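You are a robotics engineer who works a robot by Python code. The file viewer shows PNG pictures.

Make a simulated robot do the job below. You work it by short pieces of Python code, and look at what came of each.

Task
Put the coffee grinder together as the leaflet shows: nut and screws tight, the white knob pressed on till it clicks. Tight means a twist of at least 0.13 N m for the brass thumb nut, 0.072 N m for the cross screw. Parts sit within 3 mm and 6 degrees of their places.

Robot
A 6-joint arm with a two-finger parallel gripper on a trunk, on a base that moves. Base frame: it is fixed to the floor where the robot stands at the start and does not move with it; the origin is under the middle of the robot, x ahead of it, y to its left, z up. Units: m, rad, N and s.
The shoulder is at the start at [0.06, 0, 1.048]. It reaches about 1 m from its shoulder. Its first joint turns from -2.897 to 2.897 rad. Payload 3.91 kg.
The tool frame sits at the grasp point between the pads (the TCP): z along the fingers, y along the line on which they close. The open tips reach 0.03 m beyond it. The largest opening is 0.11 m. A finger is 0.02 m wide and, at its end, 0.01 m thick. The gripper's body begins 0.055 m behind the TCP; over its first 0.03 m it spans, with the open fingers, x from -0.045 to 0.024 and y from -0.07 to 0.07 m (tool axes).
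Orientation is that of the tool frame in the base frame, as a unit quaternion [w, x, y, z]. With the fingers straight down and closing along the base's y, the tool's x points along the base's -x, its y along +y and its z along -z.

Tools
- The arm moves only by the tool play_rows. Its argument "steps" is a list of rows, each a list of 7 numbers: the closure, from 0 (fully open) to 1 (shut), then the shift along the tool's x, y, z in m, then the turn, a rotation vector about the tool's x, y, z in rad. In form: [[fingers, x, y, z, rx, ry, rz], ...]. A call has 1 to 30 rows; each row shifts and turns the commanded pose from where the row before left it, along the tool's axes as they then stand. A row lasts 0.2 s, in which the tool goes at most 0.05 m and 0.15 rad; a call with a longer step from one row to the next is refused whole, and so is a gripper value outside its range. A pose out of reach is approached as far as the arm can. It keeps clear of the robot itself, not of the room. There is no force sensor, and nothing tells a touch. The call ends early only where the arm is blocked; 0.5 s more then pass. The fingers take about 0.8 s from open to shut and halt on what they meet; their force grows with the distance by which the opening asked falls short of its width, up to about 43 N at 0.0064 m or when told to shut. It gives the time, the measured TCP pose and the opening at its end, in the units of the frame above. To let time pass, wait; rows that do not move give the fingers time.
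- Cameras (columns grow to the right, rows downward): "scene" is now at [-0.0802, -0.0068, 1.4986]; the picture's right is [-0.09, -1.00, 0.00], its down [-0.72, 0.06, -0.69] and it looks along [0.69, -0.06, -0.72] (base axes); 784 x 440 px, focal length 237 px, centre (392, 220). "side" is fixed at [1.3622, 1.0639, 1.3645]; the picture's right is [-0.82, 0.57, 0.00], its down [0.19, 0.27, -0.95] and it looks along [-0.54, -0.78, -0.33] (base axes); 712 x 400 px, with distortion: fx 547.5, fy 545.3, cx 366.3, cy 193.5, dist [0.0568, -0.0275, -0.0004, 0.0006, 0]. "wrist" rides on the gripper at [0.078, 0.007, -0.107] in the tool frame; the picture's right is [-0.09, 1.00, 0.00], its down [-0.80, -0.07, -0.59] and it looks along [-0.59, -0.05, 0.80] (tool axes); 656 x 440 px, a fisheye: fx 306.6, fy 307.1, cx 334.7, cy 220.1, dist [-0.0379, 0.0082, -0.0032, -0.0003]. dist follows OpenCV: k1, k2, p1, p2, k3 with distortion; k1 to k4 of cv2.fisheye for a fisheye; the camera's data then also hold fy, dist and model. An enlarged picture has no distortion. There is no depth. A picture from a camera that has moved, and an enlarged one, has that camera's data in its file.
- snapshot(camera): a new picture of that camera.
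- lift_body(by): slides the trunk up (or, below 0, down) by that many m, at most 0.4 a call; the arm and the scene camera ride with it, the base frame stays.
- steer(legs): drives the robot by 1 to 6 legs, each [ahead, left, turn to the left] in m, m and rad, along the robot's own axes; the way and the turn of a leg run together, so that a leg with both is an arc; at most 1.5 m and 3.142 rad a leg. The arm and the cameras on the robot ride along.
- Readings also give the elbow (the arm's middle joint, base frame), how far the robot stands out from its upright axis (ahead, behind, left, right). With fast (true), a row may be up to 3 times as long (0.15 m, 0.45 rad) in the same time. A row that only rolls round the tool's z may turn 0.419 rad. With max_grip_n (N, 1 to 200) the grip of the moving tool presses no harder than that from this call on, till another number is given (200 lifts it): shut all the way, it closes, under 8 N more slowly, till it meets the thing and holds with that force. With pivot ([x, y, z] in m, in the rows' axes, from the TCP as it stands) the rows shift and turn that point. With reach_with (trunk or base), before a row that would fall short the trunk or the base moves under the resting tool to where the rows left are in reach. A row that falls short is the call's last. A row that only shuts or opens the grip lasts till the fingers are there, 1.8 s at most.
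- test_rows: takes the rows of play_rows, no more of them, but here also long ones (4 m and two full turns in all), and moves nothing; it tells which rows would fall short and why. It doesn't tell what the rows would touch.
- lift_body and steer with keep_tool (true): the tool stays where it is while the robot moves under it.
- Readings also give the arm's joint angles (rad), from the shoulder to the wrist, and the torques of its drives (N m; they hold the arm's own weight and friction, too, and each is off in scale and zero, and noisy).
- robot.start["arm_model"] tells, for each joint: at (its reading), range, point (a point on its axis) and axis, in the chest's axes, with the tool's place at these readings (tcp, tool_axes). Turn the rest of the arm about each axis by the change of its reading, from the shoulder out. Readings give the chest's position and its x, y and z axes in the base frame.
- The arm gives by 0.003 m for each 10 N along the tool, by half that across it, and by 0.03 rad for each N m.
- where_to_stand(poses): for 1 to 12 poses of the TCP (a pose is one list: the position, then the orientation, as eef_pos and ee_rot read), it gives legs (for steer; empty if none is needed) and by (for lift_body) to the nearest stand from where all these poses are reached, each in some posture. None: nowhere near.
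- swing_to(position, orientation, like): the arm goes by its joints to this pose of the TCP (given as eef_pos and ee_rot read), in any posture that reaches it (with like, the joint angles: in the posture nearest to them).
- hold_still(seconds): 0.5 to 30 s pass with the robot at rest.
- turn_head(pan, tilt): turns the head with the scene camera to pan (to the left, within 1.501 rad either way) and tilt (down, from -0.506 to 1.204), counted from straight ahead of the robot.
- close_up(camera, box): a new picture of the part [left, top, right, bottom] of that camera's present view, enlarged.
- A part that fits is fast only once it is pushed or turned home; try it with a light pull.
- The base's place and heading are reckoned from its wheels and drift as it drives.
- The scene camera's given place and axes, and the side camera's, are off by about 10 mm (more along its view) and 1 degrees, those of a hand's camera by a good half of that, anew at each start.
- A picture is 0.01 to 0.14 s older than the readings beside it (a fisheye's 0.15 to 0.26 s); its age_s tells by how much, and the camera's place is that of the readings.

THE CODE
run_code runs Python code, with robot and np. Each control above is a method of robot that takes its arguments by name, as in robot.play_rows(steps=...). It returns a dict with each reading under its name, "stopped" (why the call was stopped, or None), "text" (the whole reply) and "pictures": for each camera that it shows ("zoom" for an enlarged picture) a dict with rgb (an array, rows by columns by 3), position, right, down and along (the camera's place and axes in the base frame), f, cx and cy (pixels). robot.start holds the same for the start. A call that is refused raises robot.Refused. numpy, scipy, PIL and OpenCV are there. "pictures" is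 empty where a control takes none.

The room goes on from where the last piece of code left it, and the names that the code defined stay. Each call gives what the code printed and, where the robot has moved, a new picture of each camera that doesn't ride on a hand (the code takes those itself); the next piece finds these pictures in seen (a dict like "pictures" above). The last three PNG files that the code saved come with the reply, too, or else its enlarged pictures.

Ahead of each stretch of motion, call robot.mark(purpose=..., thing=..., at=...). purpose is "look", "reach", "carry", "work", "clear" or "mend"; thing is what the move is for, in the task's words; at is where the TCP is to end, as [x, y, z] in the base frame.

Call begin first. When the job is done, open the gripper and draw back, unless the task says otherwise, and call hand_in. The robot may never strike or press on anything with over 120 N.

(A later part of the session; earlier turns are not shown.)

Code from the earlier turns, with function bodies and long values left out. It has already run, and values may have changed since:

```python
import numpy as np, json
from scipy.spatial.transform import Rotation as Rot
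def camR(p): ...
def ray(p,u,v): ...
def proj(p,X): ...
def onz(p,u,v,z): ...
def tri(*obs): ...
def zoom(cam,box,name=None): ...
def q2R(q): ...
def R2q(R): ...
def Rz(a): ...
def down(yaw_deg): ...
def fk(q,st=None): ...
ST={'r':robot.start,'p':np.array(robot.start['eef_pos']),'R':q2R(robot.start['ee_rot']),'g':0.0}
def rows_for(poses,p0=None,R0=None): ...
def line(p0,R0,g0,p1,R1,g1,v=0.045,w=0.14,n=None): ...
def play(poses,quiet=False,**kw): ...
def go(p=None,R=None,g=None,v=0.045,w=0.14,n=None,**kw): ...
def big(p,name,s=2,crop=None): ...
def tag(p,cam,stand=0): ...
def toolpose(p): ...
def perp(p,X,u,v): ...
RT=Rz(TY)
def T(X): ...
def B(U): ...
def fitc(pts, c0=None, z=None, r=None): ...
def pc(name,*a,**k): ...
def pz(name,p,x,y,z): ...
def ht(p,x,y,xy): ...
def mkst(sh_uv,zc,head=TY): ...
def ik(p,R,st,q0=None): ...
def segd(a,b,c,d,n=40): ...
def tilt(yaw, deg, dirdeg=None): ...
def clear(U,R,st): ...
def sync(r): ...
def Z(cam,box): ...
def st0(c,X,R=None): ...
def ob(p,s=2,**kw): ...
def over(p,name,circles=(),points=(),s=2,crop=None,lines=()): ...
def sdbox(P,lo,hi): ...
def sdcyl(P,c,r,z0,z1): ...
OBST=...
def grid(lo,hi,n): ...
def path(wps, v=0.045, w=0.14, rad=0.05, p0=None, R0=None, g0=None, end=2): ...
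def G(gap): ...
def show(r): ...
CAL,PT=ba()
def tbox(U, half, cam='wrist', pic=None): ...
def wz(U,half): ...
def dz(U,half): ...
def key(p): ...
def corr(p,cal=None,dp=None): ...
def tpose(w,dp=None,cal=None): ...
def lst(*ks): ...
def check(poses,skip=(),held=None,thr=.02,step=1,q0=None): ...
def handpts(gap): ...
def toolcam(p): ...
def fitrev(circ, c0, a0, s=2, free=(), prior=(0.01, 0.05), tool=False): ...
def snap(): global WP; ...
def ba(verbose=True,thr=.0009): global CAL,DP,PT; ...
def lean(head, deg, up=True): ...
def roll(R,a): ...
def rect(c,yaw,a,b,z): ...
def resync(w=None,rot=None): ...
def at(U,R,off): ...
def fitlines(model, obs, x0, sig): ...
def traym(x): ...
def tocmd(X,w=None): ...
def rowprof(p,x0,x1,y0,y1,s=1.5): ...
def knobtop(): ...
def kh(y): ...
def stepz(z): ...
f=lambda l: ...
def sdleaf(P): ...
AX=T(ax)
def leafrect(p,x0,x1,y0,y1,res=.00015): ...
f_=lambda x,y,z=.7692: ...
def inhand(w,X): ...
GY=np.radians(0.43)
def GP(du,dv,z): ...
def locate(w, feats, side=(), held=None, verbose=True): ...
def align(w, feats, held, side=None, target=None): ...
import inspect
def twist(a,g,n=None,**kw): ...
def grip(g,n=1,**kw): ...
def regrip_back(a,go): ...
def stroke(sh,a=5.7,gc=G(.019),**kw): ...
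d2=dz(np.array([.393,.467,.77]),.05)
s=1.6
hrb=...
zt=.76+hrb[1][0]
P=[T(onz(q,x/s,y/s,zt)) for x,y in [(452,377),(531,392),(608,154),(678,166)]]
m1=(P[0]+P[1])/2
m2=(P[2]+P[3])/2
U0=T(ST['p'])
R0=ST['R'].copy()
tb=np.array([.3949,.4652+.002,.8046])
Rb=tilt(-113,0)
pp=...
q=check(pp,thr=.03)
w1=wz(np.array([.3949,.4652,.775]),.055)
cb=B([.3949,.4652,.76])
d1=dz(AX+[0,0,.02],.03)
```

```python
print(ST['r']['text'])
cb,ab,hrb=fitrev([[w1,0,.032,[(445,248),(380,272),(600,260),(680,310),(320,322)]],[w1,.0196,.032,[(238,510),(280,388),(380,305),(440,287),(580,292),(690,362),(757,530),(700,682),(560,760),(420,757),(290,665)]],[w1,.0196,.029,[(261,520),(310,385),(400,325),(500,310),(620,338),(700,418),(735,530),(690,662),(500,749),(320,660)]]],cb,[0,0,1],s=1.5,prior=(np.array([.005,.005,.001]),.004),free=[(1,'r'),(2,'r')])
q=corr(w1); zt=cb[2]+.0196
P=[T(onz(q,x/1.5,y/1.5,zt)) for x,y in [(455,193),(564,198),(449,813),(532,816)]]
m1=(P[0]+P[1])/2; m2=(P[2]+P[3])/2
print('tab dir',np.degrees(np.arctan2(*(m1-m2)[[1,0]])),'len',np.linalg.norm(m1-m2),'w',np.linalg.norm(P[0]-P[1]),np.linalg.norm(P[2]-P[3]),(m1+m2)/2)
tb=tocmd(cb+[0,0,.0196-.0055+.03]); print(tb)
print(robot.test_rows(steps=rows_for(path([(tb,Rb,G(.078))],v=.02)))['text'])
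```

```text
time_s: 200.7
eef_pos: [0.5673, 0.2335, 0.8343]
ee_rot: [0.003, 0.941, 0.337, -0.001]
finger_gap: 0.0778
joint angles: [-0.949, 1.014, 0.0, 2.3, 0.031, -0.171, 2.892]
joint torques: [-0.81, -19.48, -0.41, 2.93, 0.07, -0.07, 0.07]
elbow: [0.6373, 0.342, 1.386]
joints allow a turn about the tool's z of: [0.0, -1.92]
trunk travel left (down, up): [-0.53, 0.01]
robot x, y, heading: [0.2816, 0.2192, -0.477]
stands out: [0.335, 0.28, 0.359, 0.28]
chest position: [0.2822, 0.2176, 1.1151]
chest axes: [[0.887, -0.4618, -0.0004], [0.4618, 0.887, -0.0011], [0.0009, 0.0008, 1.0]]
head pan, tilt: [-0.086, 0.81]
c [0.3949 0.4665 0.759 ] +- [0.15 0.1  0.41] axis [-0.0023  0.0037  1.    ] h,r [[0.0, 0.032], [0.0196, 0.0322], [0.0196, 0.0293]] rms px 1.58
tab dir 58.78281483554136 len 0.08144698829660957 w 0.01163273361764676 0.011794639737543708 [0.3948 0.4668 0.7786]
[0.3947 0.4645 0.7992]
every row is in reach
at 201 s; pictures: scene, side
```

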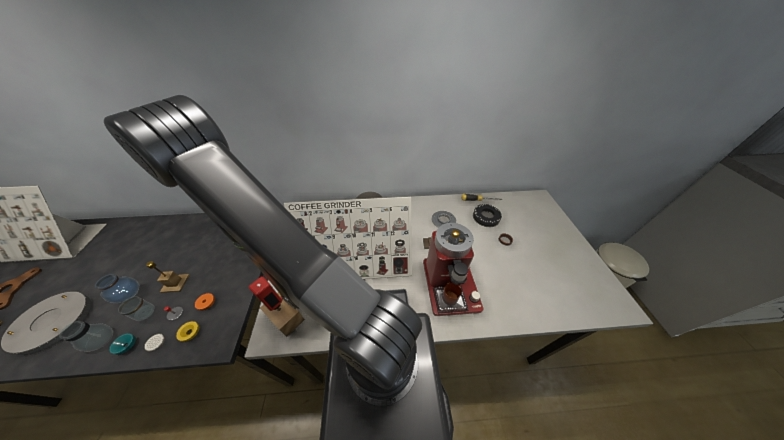

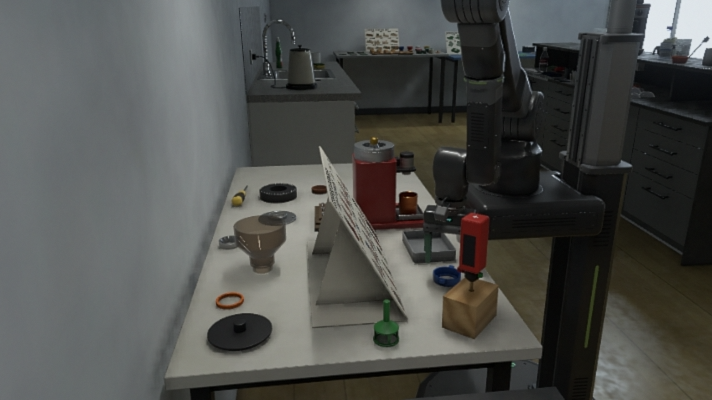

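```python
tb2=np.array([.3947,.4660,.8015])
play(path([(tb2,Rb,G(.076))],v=.02))
w=snap(); w1=wz(T(cb)+[0,0,.015],.055)
over(w1,'a.png',circles=[(cb,.032),(cb+[0,0,.0196],.0322),(cb+[0,0,.0196],.0293)],s=1.5)
d2=dz(np.array([.393,.467,.78]),.05); big(d2,'b.png',1.6)
print(inhand(w,cb+[0,0,.0196]))
```

```text
t 202.8 U [0.3955 0.4647 0.8009] gap 0.0756 stop None err [ 0.8 -1.3 -0.6] rot [-0.004  0.001 -0.002] chest z 1.1151
  q [-0.939, 1.141, 0.0, 2.274, 0.01, -0.272, 2.902] tau [-0.23, -24.57, -0.49, 4.53, 0.25, -0.1, 0.02]
tcp est [0.395  0.4648 0.8009] read-cam [ 0.9 -0.2  0.1] est-cmd [ 0.3 -1.2 -0.6] rot [-0.0049 -0.0002 -0.0027]
(array([ 0.0016, -0.0008,  0.0223]), array([-0.0044,  0.0022, -1.    ]))
at 203 s; pictures: scene, side, a.png, b.png
```

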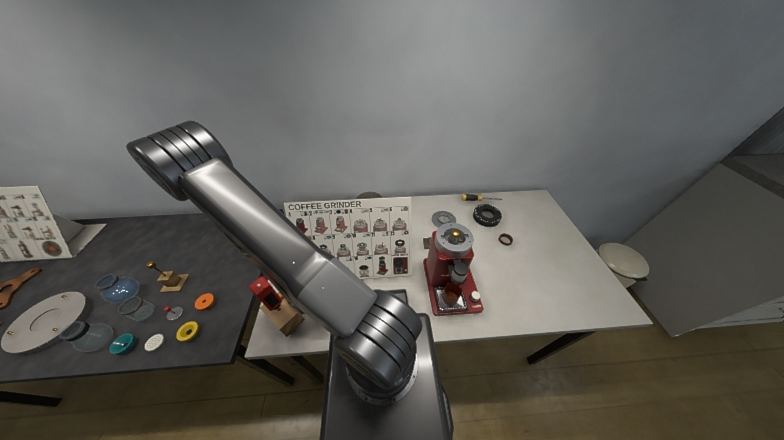

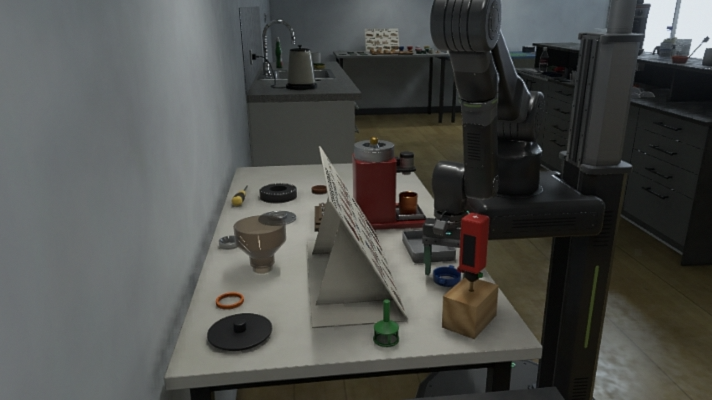

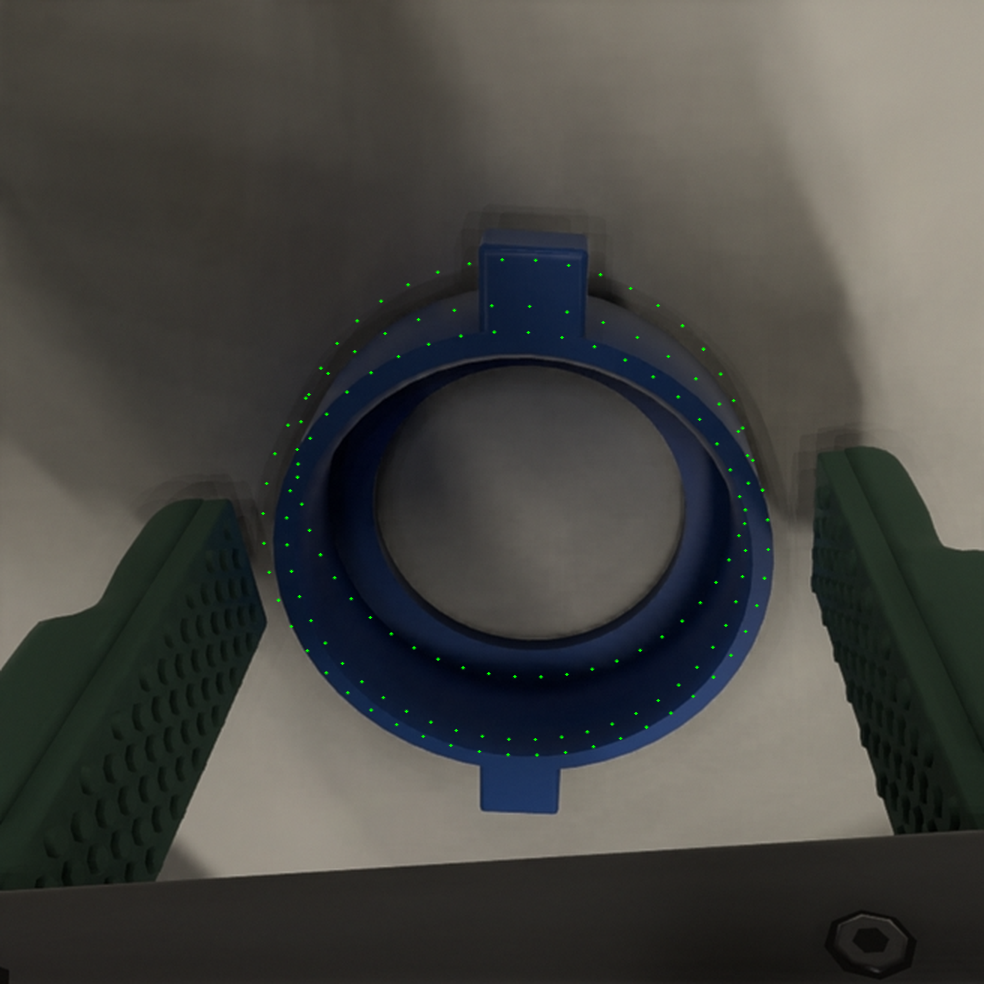

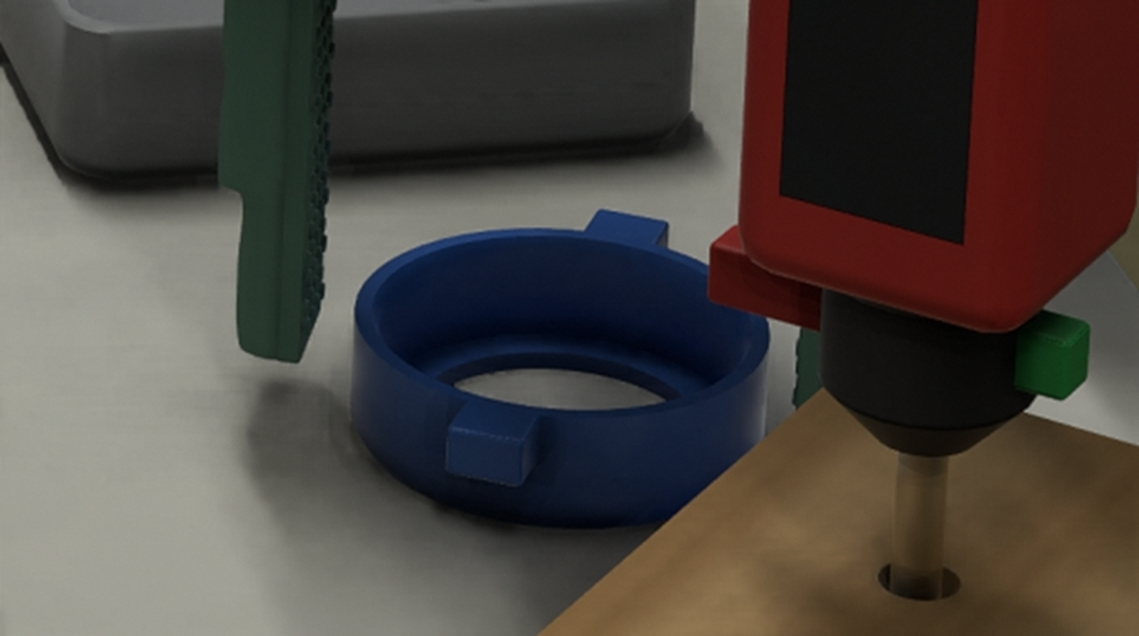

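```python
cb,ab,hrb=fitrev([[w1,0,.032,[(470,291),(400,318),(600,296),(680,340),(350,362)]],[w1,.0196,.0322,[(274,545),(310,432),(400,356),(470,334),(600,341),(710,408),(773,560),(720,692),(580,766),(460,762),(320,668)]],[w1,.0196,.0293,[(298,548),(340,430),(420,372),(525,355),(630,376),(720,456),(752,560),(705,680),(530,756),(350,672)]]],cb,[0,0,1],s=1.5,prior=(np.array([.005,.005,.002]),.004))
print(inhand(w,cb+[0,0,.0196]))
t,R=tpose(w)
over(d2,'b.png',points=[t+R@np.array([x,y,.03]) for x in(-.01,.01) for y in (-.0378,.0378)],circles=[(cb+[0,0,.0196],.0322)],s=1.6)
over(w1,'a.png',circles=[(cb,.032),(cb+[0,0,.0196],.0322),(cb+[0,0,.0196],.0293)],points=[t+R@np.array([x,y,.03]) for x in(-.01,.01) for y in (-.0378,.0378)],s=1.5)
```

```text
c [0.3945 0.4634 0.7588] +- [0.11 0.08 0.21] axis [0.0035 0.0065 1.    ] h,r [[0.0, 0.032], [0.0196, 0.0322], [0.0196, 0.0293]] rms px 1.01
(array([-0.0014, -0.    ,  0.0225]), array([-0.0044,  0.0022, -1.    ]))
at 203 s; pictures: b.png, a.png
```

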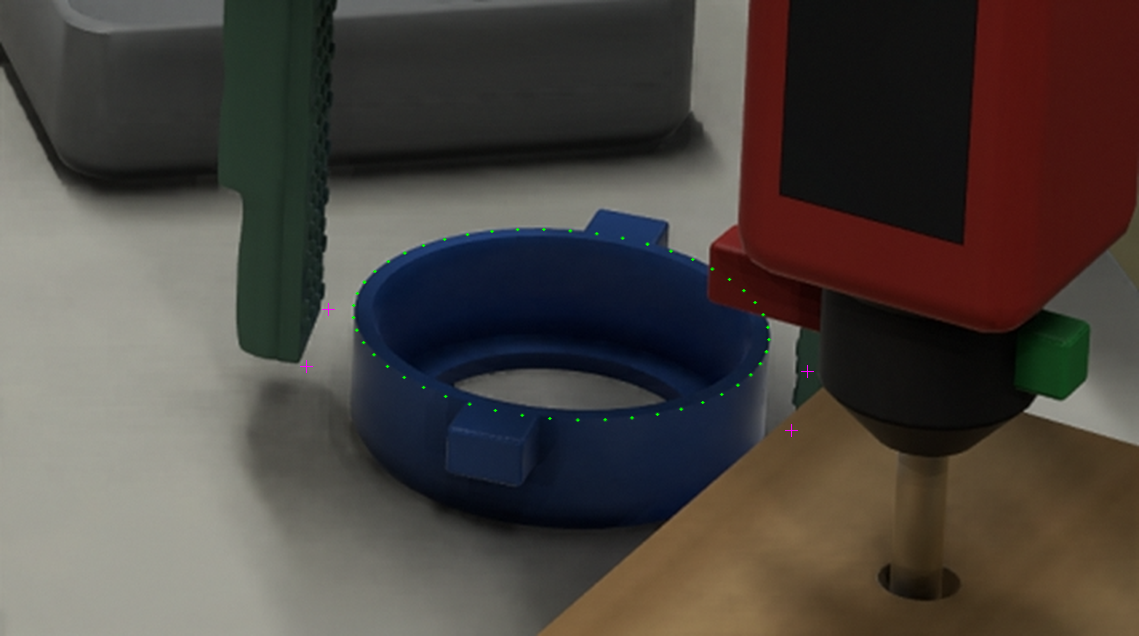

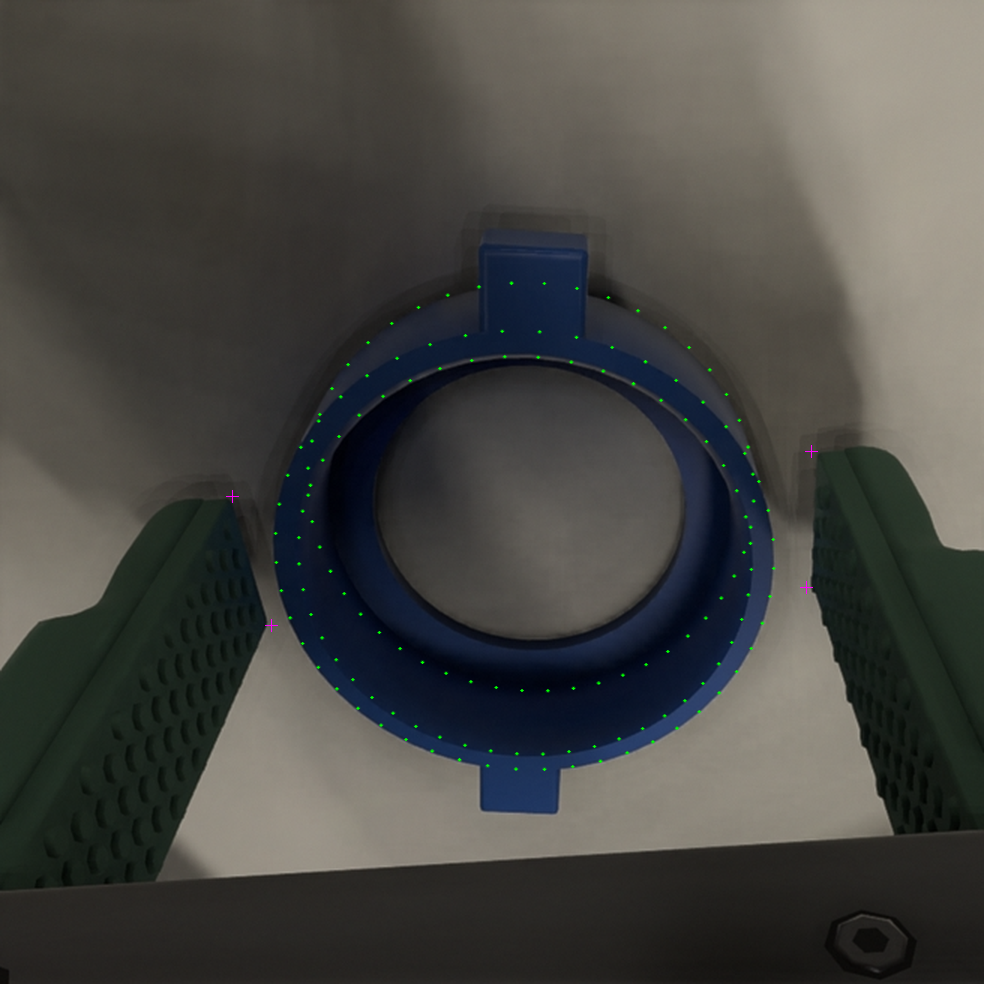

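```python
p1=ST['p']+Rb@np.array([-.0012,0,-.0024]); g=G(.062)
play([(p1,Rb,G(.070)),(p1,Rb,G(.070)),(p1,Rb,g),(p1,Rb,g)])
w=snap(); w1=wz(T(cb)+[0,0,.015],.055)
over(w1,'a.png',circles=[(cb,.032),(cb+[0,0,.0196],.0322),(cb+[0,0,.0196],.0293)],s=1.5)
print(inhand(w,cb+[0,0,.0196]))
```

```text
t 204.2 U [0.3949 0.4649 0.803 ] gap 0.0633 stop None err [ 0.6 -0.  -0.9] rot [-0.007  0.001 -0.004] chest z 1.1151
  q [-0.937, 1.134, 0.0, 2.276, 0.012, -0.264, 2.901] tau [-0.31, -24.05, -0.39, 4.33, 0.29, -0.06, 0.01]
tcp est [0.3954 0.4643 0.8027] read-cam [-1.1  1.1  0.5] est-cmd [ 1.2 -0.6 -1.2] rot [-0.0072 -0.0008 -0.0042]
(array([-0.001 , -0.0006,  0.0244]), array([-0.0063,  0.0036, -1.    ]))
at 204 s; pictures: scene, side, a.png
```

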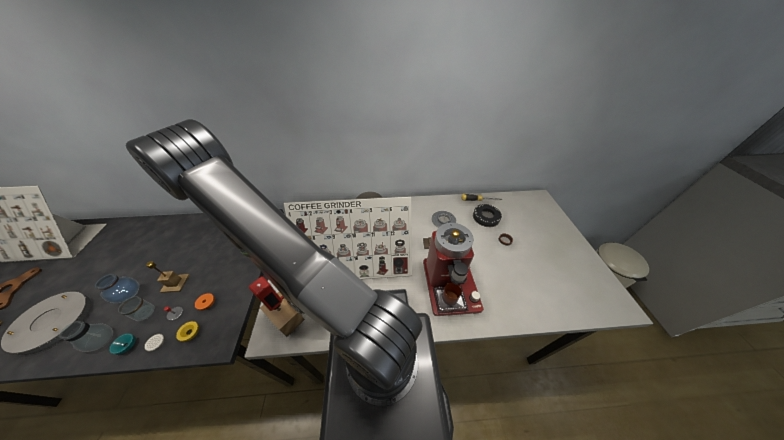

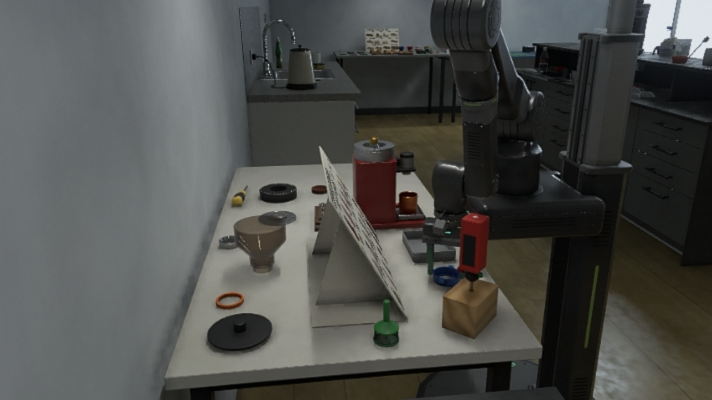

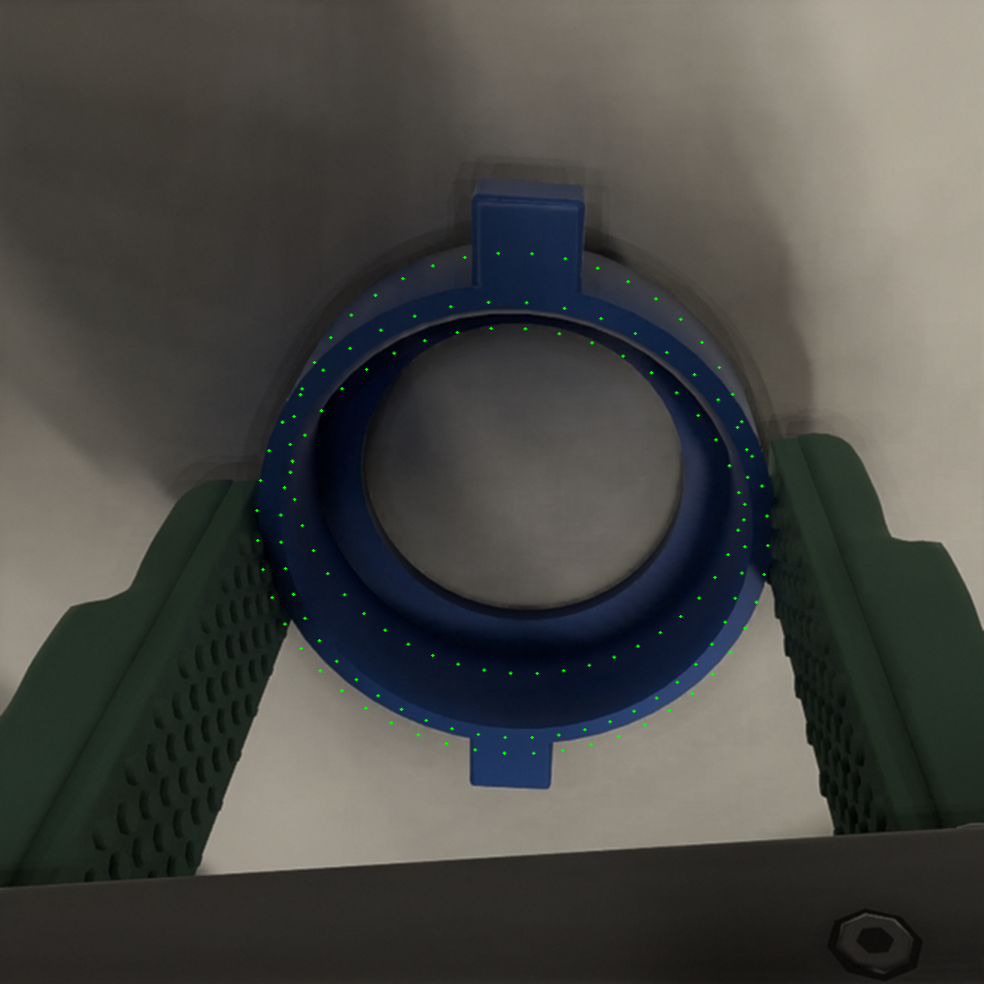

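```python
U0=T(ST['p']); Rc=tilt(-81.4,0)
hov=np.array([AX[0]+.001,AX[1]+.002,1.0445])
pp=path([([U0[0]+.005,U0[1]-.01,.95],Rb,g),([.44,.30,1.09],tilt(-100,0),g),([hov[0],hov[1]+.01,1.095],Rc,g),(hov,Rc,g)],rad=.035)
q=check(pp,held=.063,thr=.03)
for p in pp: print(T(p[0]).round(3))
robot.mark(purpose='carry',thing='blue carrier ring',at=B(hov).tolist())
play(pp)
w=snap(); w1=wz(AX+[0,0,.0],.065); over(w1,'a.png',points=[PT['hB'],PT['hL'],PT['hR']],s=1.5)
d1=dz(AX+[0,0,.012],.042); big(d1,'b.png',1.6)
```

```text
n 16 close: {('body', 'shelf'): (0.021, 1), ('finger', 'nut'): (0.019, 15), ('finger', 'head'): (0.018, 15), ('finger', 'shaft'): (0.026, 15)} 
 qmin [-0.93  0.04  0.    1.83 -0.   -0.21  0.95] qmax [0.47 1.04 0.   2.35 0.   0.97 2.9 ] maxstep 0.23
[0.395 0.463 0.829]
[0.396 0.46  0.87 ]
[0.398 0.458 0.911]
[0.401 0.447 0.951]
[0.408 0.42  0.981]
[0.416 0.39  1.009]
[0.424 0.36  1.036]
[0.432 0.33  1.063]
[0.442 0.296 1.085]
[0.456 0.258 1.091]
[0.471 0.219 1.092]
[0.486 0.181 1.093]
[0.5   0.142 1.094]
[0.513 0.106 1.083]
[0.516 0.095 1.058]
[0.516 0.093 1.044]
t 208.5 U [0.5154 0.09   1.0448] gap 0.0633 stop None err [-0.2 -2.6  0.3] rot [-0.    -0.004 -0.006] chest z 1.115
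  q [0.48, 0.443, 0.0, 1.847, 0.002, 0.848, 0.946] tau [-0.24, -20.1, -0.29, -6.21, -0.87, -0.04, 0.06]
tcp est [0.516  0.0904 1.0449] read-cam [-1.3 -0.8 -0.2] est-cmd [ 0.5 -2.2  0.4] rot [-0.0004 -0.0056 -0.0082]
at 209 s; pictures: scene, side, a.png, b.png
```

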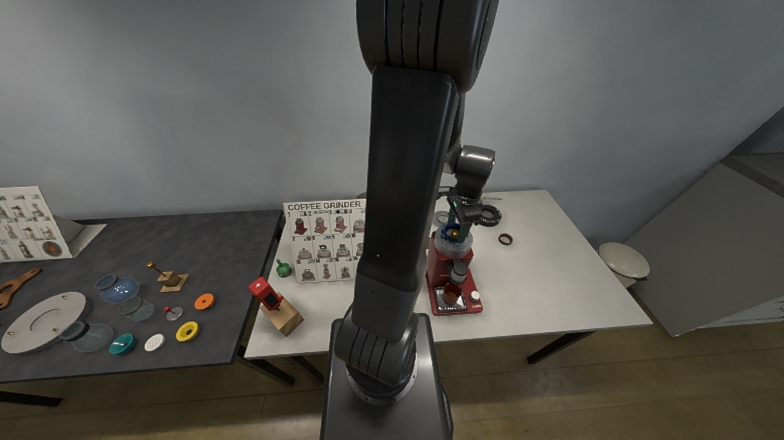

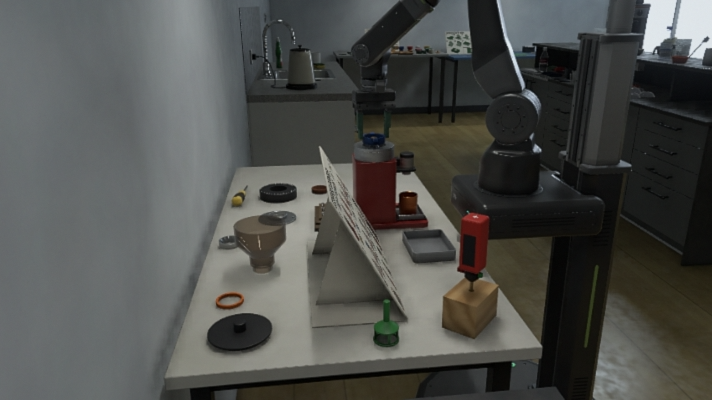

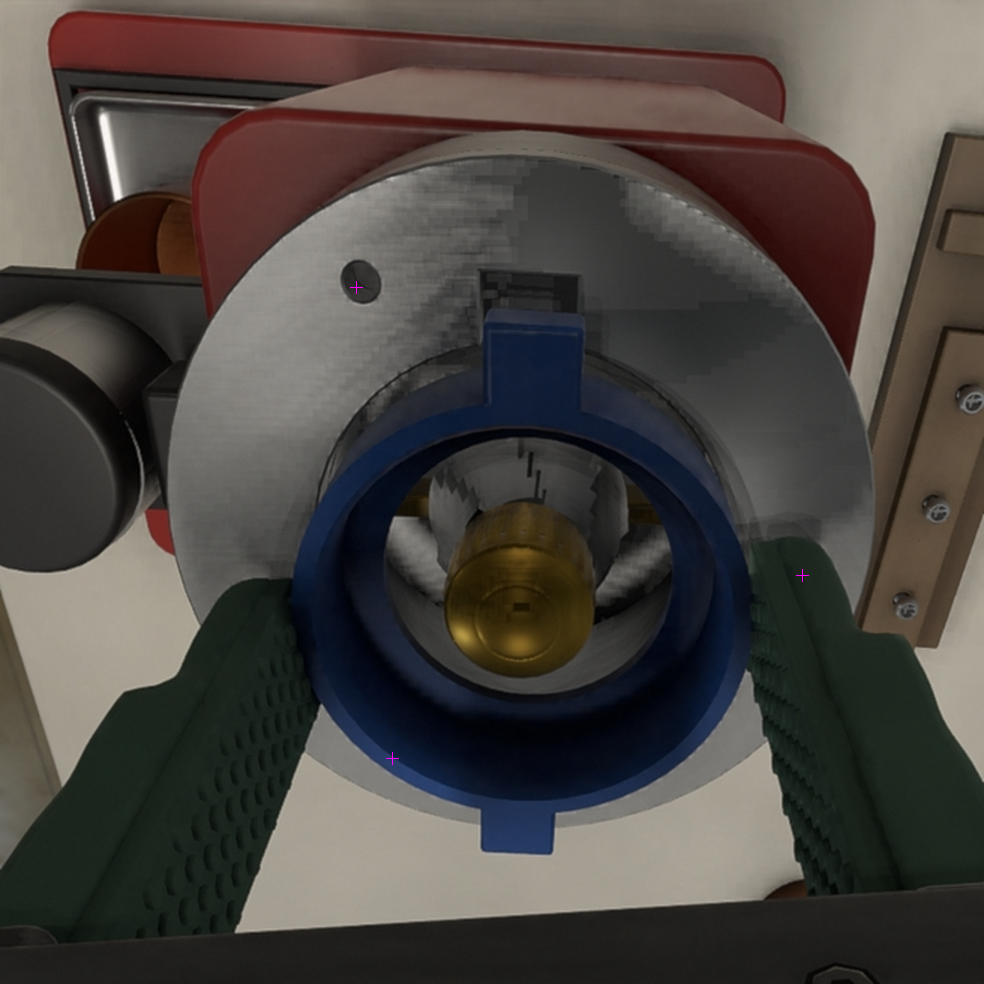

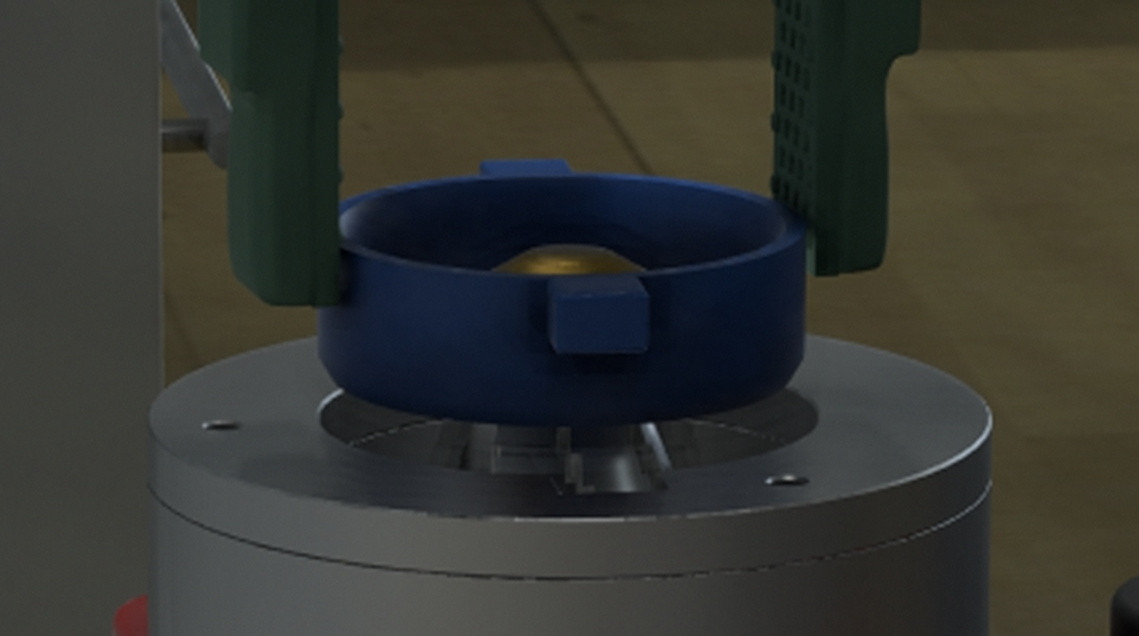

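```python
print({k:T(PT[k]).round(4) for k in ['sLF','sLB','sRF','sRB']})
locate(w,[(w1,1.5,'hL',(361,281.5)),(w1,1.5,'sLF',(478,268)),(w1,1.5,'sLB',(580,274))])
t,R=tpose(w)
cb,ab,hrb=fitrev([[w1,.0196,.0322,[(293,590),(330,500),(400,432),(470,407),(600,416),(690,480),(750,595),(700,740),(580,804),(460,802),(350,738)]],[w1,.0196,.0293,[(316,600),(350,508),(430,446),(530,428),(630,452),(700,516),(730,610),(690,722),(520,800),(370,735)]],
   [d1,.0196,.0322,[(360,200),(450,180),(600,173),(700,182),(780,202),(805,228),(750,262),(680,275),(480,277),(380,262)],1.6],[d1,.010,.0322,[(318,318),(805,300)],1.6]],t+R@np.array([0,0,.0445]),[0,0,1],s=1.5,prior=(np.array([.003,.003,.003]),.02))
print('off',(T(cb)-AX)*1000)
def planept(p,x,y,s,c,a):
    o,d=ray(corr(p),x/s,y/s); return o+d*((c-o)@a)/(d@a)
P=[T(planept(w1,x,y,1.5,cb+ab*.0196,ab)) for x,y in [(484,320),(586,325),(481,850),(553,854)]]
m1=(P[0]+P[1])/2; m2=(P[2]+P[3])/2
print('tab dir',np.degrees(np.arctan2(*(m1-m2)[[1,0]])),'len',np.linalg.norm(m1-m2),(m1+m2)/2, m1,m2)
print(inhand(w,cb+ab*.0196))
over(d1,'b.png',points=[PT[k] for k in ['sLF','sLB','sRF','sRB','hL','hB']]+[B(x) for x in P],circles=[(cb+ab*.0196,.0322),(GP(0,0,.9954),.033)],s=1.6)
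```

```text
{'sLF': array([0.5072, 0.1325, 0.9954]), 'sLB': array([0.5212, 0.1326, 0.9954]), 'sRF': array([0.5079, 0.0487, 0.9954]), 'sRB': array([0.5219, 0.0488, 0.9954])}
res(sig) [-0.2 -0.7 -0.1  0.5  0.3  0.4] est-cmd [-0.  -3.   1.1]
c [0.5155 0.0903 1.0008] +- [0.09 0.09 0.08] axis [ 0.0094 -0.0077  0.9999] h,r [[0.0196, 0.0322], [0.0196, 0.0293], [0.0196, 0.0322], [0.01, 0.0322]] rms px 1.53
off [ 0.9579 -0.3645  5.3562]
tab dir 89.72277022320522 len 0.08243384086208469 [0.5156 0.0906 1.0204] [0.5158 0.1318 1.0207] [0.5154 0.0494 1.0201]
(array([0.0005, 0.0001, 0.0252]), array([-0.0012,  0.0056, -1.    ]))
at 209 s; pictures: b.png
```

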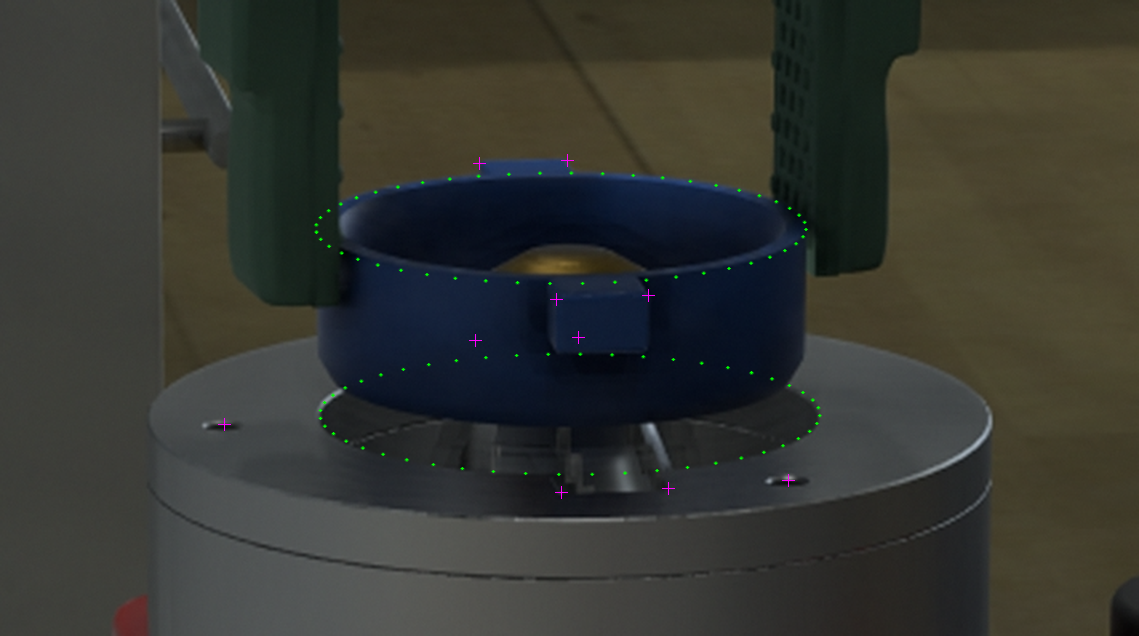

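```python
P0=ST['p'].copy(); dl=B([-.0010,0,0]); Rc=tilt(-80.6,0)
play([(P0+dl+[0,0,-z],Rc,g) for z in (.002,.006,.010,.0135,.0165,.0185)])
w=snap(); w1=wz(AX+[0,0,.0],.065); over(w1,'a.png',points=[PT['hB'],PT['hL'],PT['hR']],s=1.5)
d1=dz(AX+[0,0,.012],.042); big(d1,'b.png',1.6)
```

```text
t 210.0 U [0.5135 0.0885 1.0282] gap 0.0633 stop None err [-1.  -4.1  2.2] rot [-0.003 -0.005  0.   ] chest z 1.1151
  q [0.48, 0.475, 0.0, 1.866, -0.002, 0.794, 0.929] tau [-1.69, -17.51, -0.32, -3.56, 0.43, 0.22, 0.03]
tcp est [0.5138 0.0884 1.0283] read-cam [-0.5  0.2 -0.1] est-cmd [-0.8 -4.2  2.3] rot [-0.0026 -0.0058  0.0002]
at 210 s; pictures: scene, side, a.png, b.png
```

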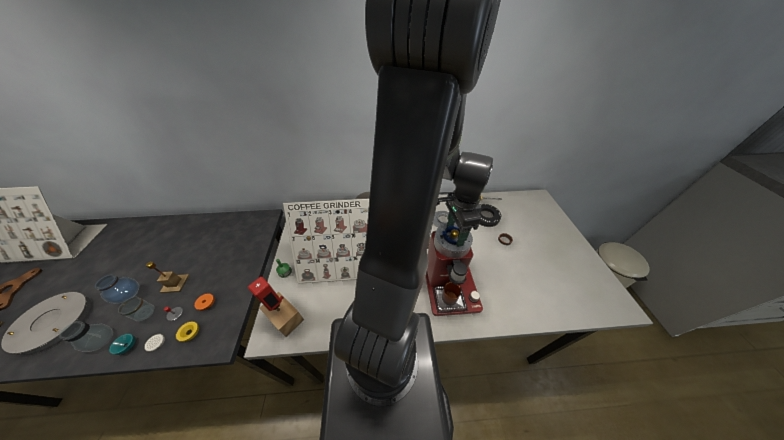

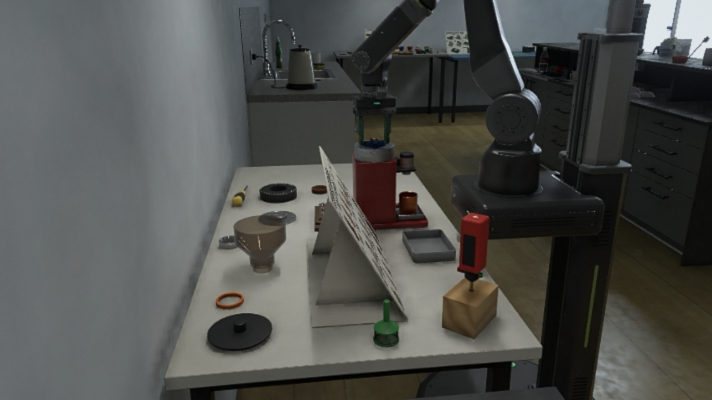

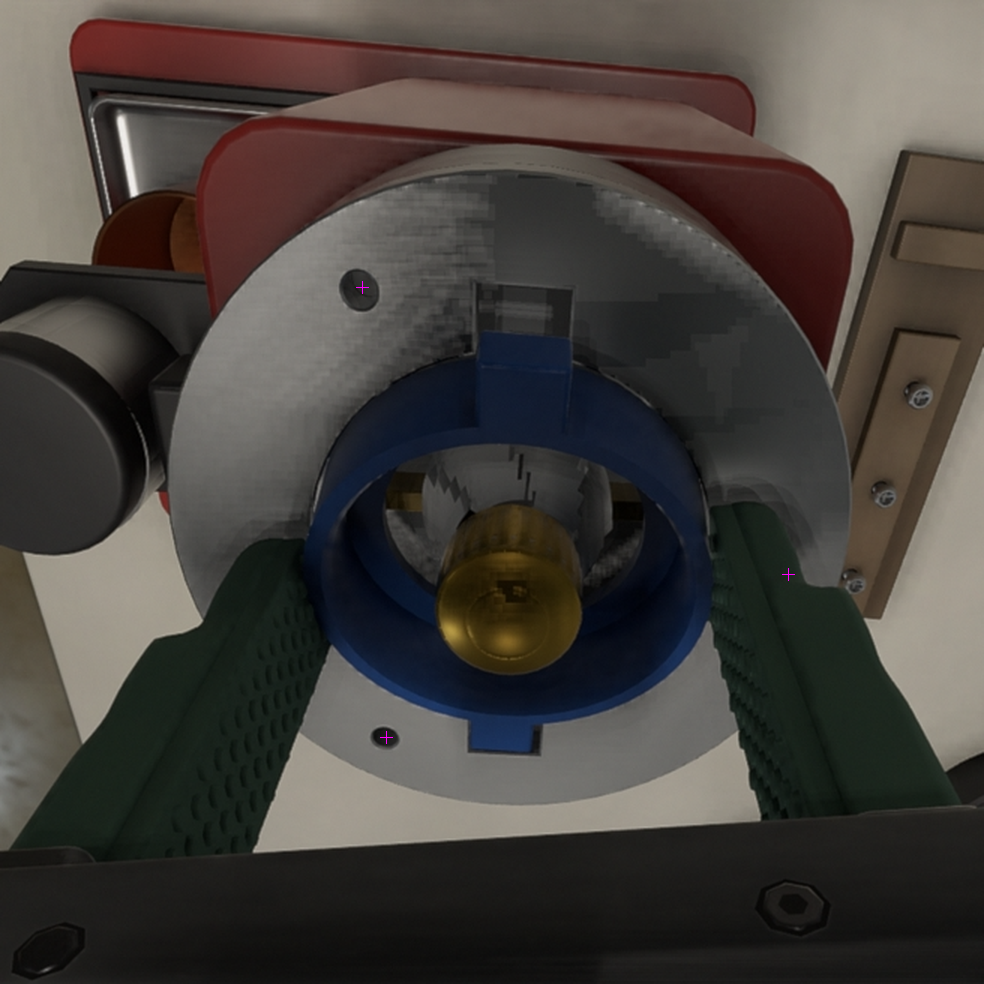

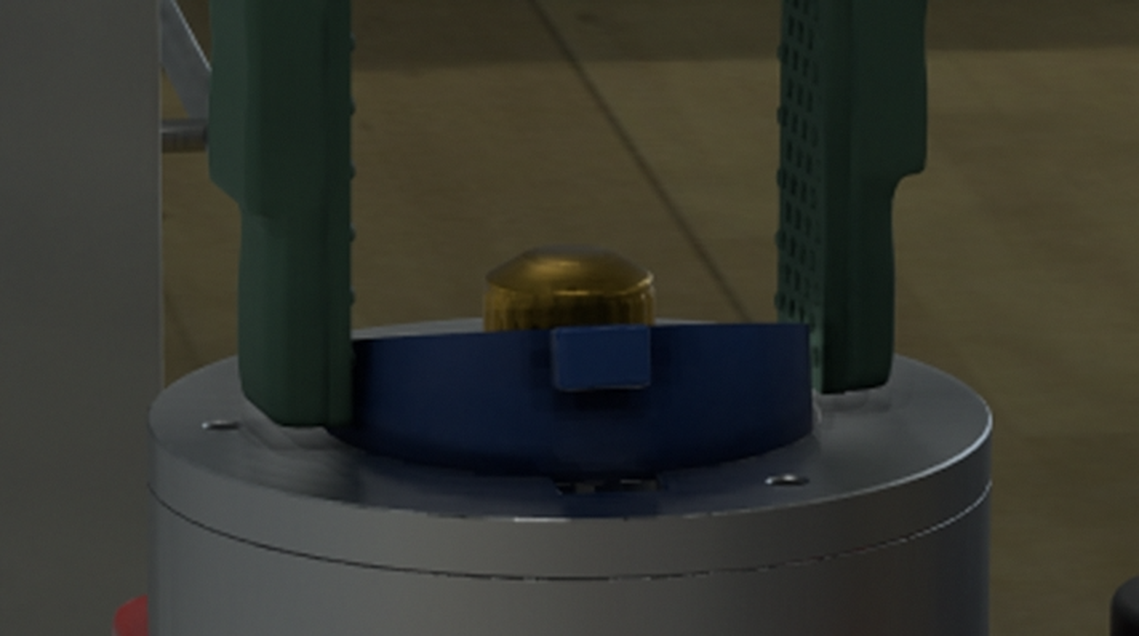

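```python
locate(w,[(w1,1.5,'hL',(359.5,290)),(w1,1.5,'sLF',(472,279)),(w1,1.5,'sLB',(575,286)),(w1,1.5,'hR',(385,738))])
t,R=tpose(w)
a0=B([0,-np.sin(.24),np.cos(.24)])
cb,ab,hrb=fitrev([[w1,.0196,.0322,[(310,570),(340,648),(400,695),(460,718),(550,722),(620,704),(690,650),(712,590)]],[w1,.0196,.0293,[(326,580),(350,508),(430,455),(520,443),(610,460),(670,508),(697,590),(660,664),(510,715),(380,668)]],
   [d1,.0196,.0322,[(360,340),(450,333),(520,328),(700,324),(805,323)],1.6],[d1,.012,.0322,[(812,385)],1.6]],B([AX[0],AX[1]+.002,.988]),a0,s=1.5,prior=(np.array([.003,.003,.003]),.05))
print('off',(T(cb)-AX)*1000,'top',(T(cb+ab*.0196)-AX)*1000,'tilt',np.degrees(np.arccos(ab[2])))
P=[T(planept(w1,x,y,1.5,cb+ab*.0196,ab)) for x,y in [(477,366),(573,372),(469,749),(533,753)]]
m1=(P[0]+P[1])/2; m2=(P[2]+P[3])/2
print('tab dir',np.degrees(np.arctan2(*(m1-m2)[[1,0]])),'len',np.linalg.norm(m1-m2),(m1+m2)/2, m1,m2)
print(inhand(w,cb+ab*.0196), R.T@ab)
e1=np.cross(ab,[0,1,0]);e1/=np.linalg.norm(e1); Ma=np.stack([e1,np.cross(ab,e1),ab],1)
d3=dz(AX+[0,0,.005],.036)
over(d3,'b.png',points=[PT[k] for k in ['sLF','sLB','hL','hB']]+[B(x) for x in P],circles=[(cb+ab*.0196,.0322,Ma),(cb,.032,Ma)],s=1.6)
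over(w1,'a.png',circles=[(cb+ab*.0196,.0322,Ma),(cb,.032,Ma)],s=1.5)
```

```text
res(sig) [-1.2 -1.1  1.6  0.4  0.1  1.1 -0.5 -0.3] est-cmd [-0.2 -4.   2.7]
c [0.515  0.0935 0.9864] +- [0.08 0.11 0.08] axis [ 0.0096 -0.2646  0.9643] h,r [[0.0196, 0.0322], [0.0196, 0.0293], [0.0196, 0.0322], [0.012, 0.0322]] rms px 1.52
off [ 0.4104  2.8154 -9.0292] top [ 0.5976 -2.371   9.8712] tilt 15.354131073036815
tab dir 89.41319095968545 len 0.08154382851469637 [0.5147 0.0876 1.0051] [0.5151 0.1269 1.0159] [0.5143 0.0483 0.9943]
(array([-0.0004,  0.0006,  0.0234]), array([-0.0032,  0.0056, -1.    ])) [-0.2658 -0.028  -0.9636]
at 210 s; pictures: b.png, a.png
```

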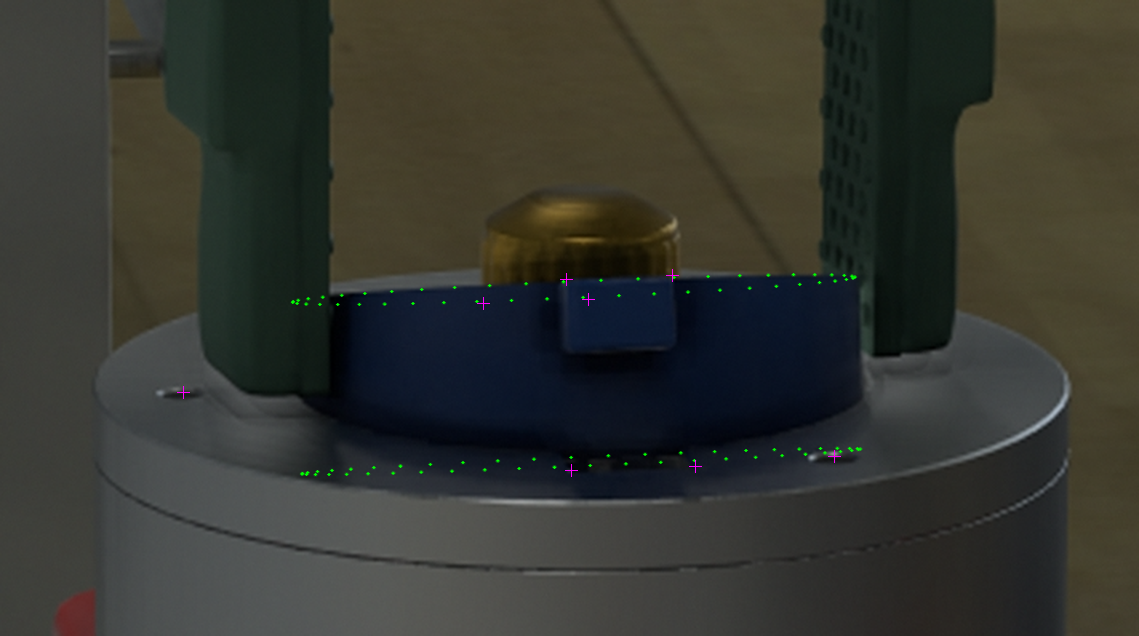

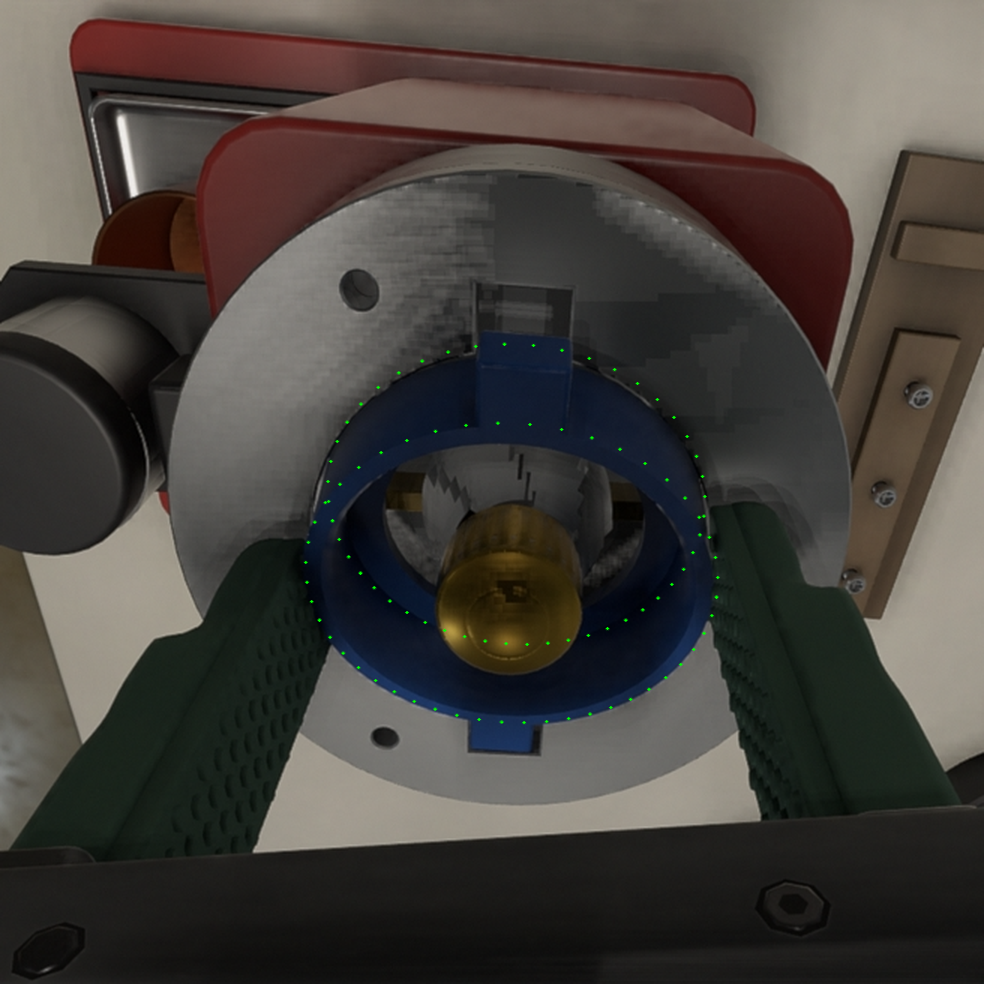

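```python
t,R=tpose(w); hT=R.T@(cb+ab*.0196-t); hA=R.T@ab; hD=R.T@B(m1-m2); hD-=hA*(hD@hA); hD/=np.linalg.norm(hD)
Hf=np.stack([np.cross(hD,hA),hD,hA],1)   # ring frame in the tool: x=u,y=v,z=up
def ringpose(du,dv,z,th,Hf=None,hT_=None,err=None):
    Hf=globals()['Hf'] if Hf is None else Hf; h=hT if hT_ is None else hT_
    Rw=RT@Rz(GY)@Rot.from_rotvec([np.radians(th),0,0]).as_matrix()
    Rt=Rw@Hf.T; return GP(du/1000,dv/1000,.9954+z/1000)-Rt@h-B(np.array(err)/1000),Rt
print(RT, (RT@[1,0,0]), B([1,0,0]))
err=(-.3,-2.2,0)
ps=[ringpose(0.2,-2.2,14,15.3,err=err),ringpose(0,-2.6,17.5,14,err=err),ringpose(0,-2.5,17,11,err=err),ringpose(0,-2.0,15.7,8,err=err)]
for p,Rr in ps: print(T(p-ST['p']).round(4), T(Rot.from_matrix(Rr@ST['R'].T).as_rotvec()).round(3))
check([(p,Rr,g) for p,Rr in ps],held=.063,thr=.02)
```

```text
[[ 0.887   0.4617  0.    ]
 [-0.4617  0.887  -0.    ]
 [-0.      0.      1.    ]] [ 0.887  -0.4617  0.    ] [ 0.887  -0.4617  0.    ]
[-0.0005 -0.0016  0.0068] [-0.003 -0.018  0.013]
[-0.0007 -0.0015  0.0103] [-0.026 -0.018  0.013]
[-0.0008 -0.0001  0.0097] [-0.078 -0.018  0.013]
[-0.0008  0.0016  0.0083] [-0.13  -0.018  0.014]
n 4 close: {('finger', 'head'): (0.006, 0)} 
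 qmin [ 0.41  0.43  0.    1.87 -0.18  0.69  0.91] qmax [0.48 0.46 0.   1.95 0.01 0.79 1.12] maxstep 0.09
at 210 s; pictures: none, as the robot has not moved
```

```python
robot.mark(purpose='mend',thing='blue carrier ring',at=ringpose(0,-.4,9.7,0,err=err)[0].tolist())
play([(p,Rr,g) for p,Rr in ps])
w=snap(); w1=wz(AX+[0,0,.0],.065)
t,R=tpose(w); Ma=R@Hf
over(w1,'a.png',points=[PT['hB'],PT['hL'],PT['hR']],circles=[(t+R@hT,.0322,Ma)],s=1.5)
d1=dz(AX+[0,0,.012],.042); over(d1,'b.png',circles=[(t+R@hT,.0322,Ma)],s=1.6)
```

```text
t 211.4 U [0.5144 0.0911 1.0334] gap 0.063 stop None err [ 0.6 -3.1 -0.9] rot [-0.006  0.001 -0.001] chest z 1.115
  q [0.415, 0.436, 0.0, 1.946, -0.182, 0.695, 1.115] tau [0.17, -18.29, -0.3, -6.04, -0.77, -0.14, -0.02]
tcp est [0.5145 0.0914 1.0339] read-cam [-0.2 -0.7 -0.9] est-cmd [ 0.7 -2.8 -0.4] rot [-0.0028 -0.0016 -0.0035]
at 211 s; pictures: scene, side, a.png, b.png
```

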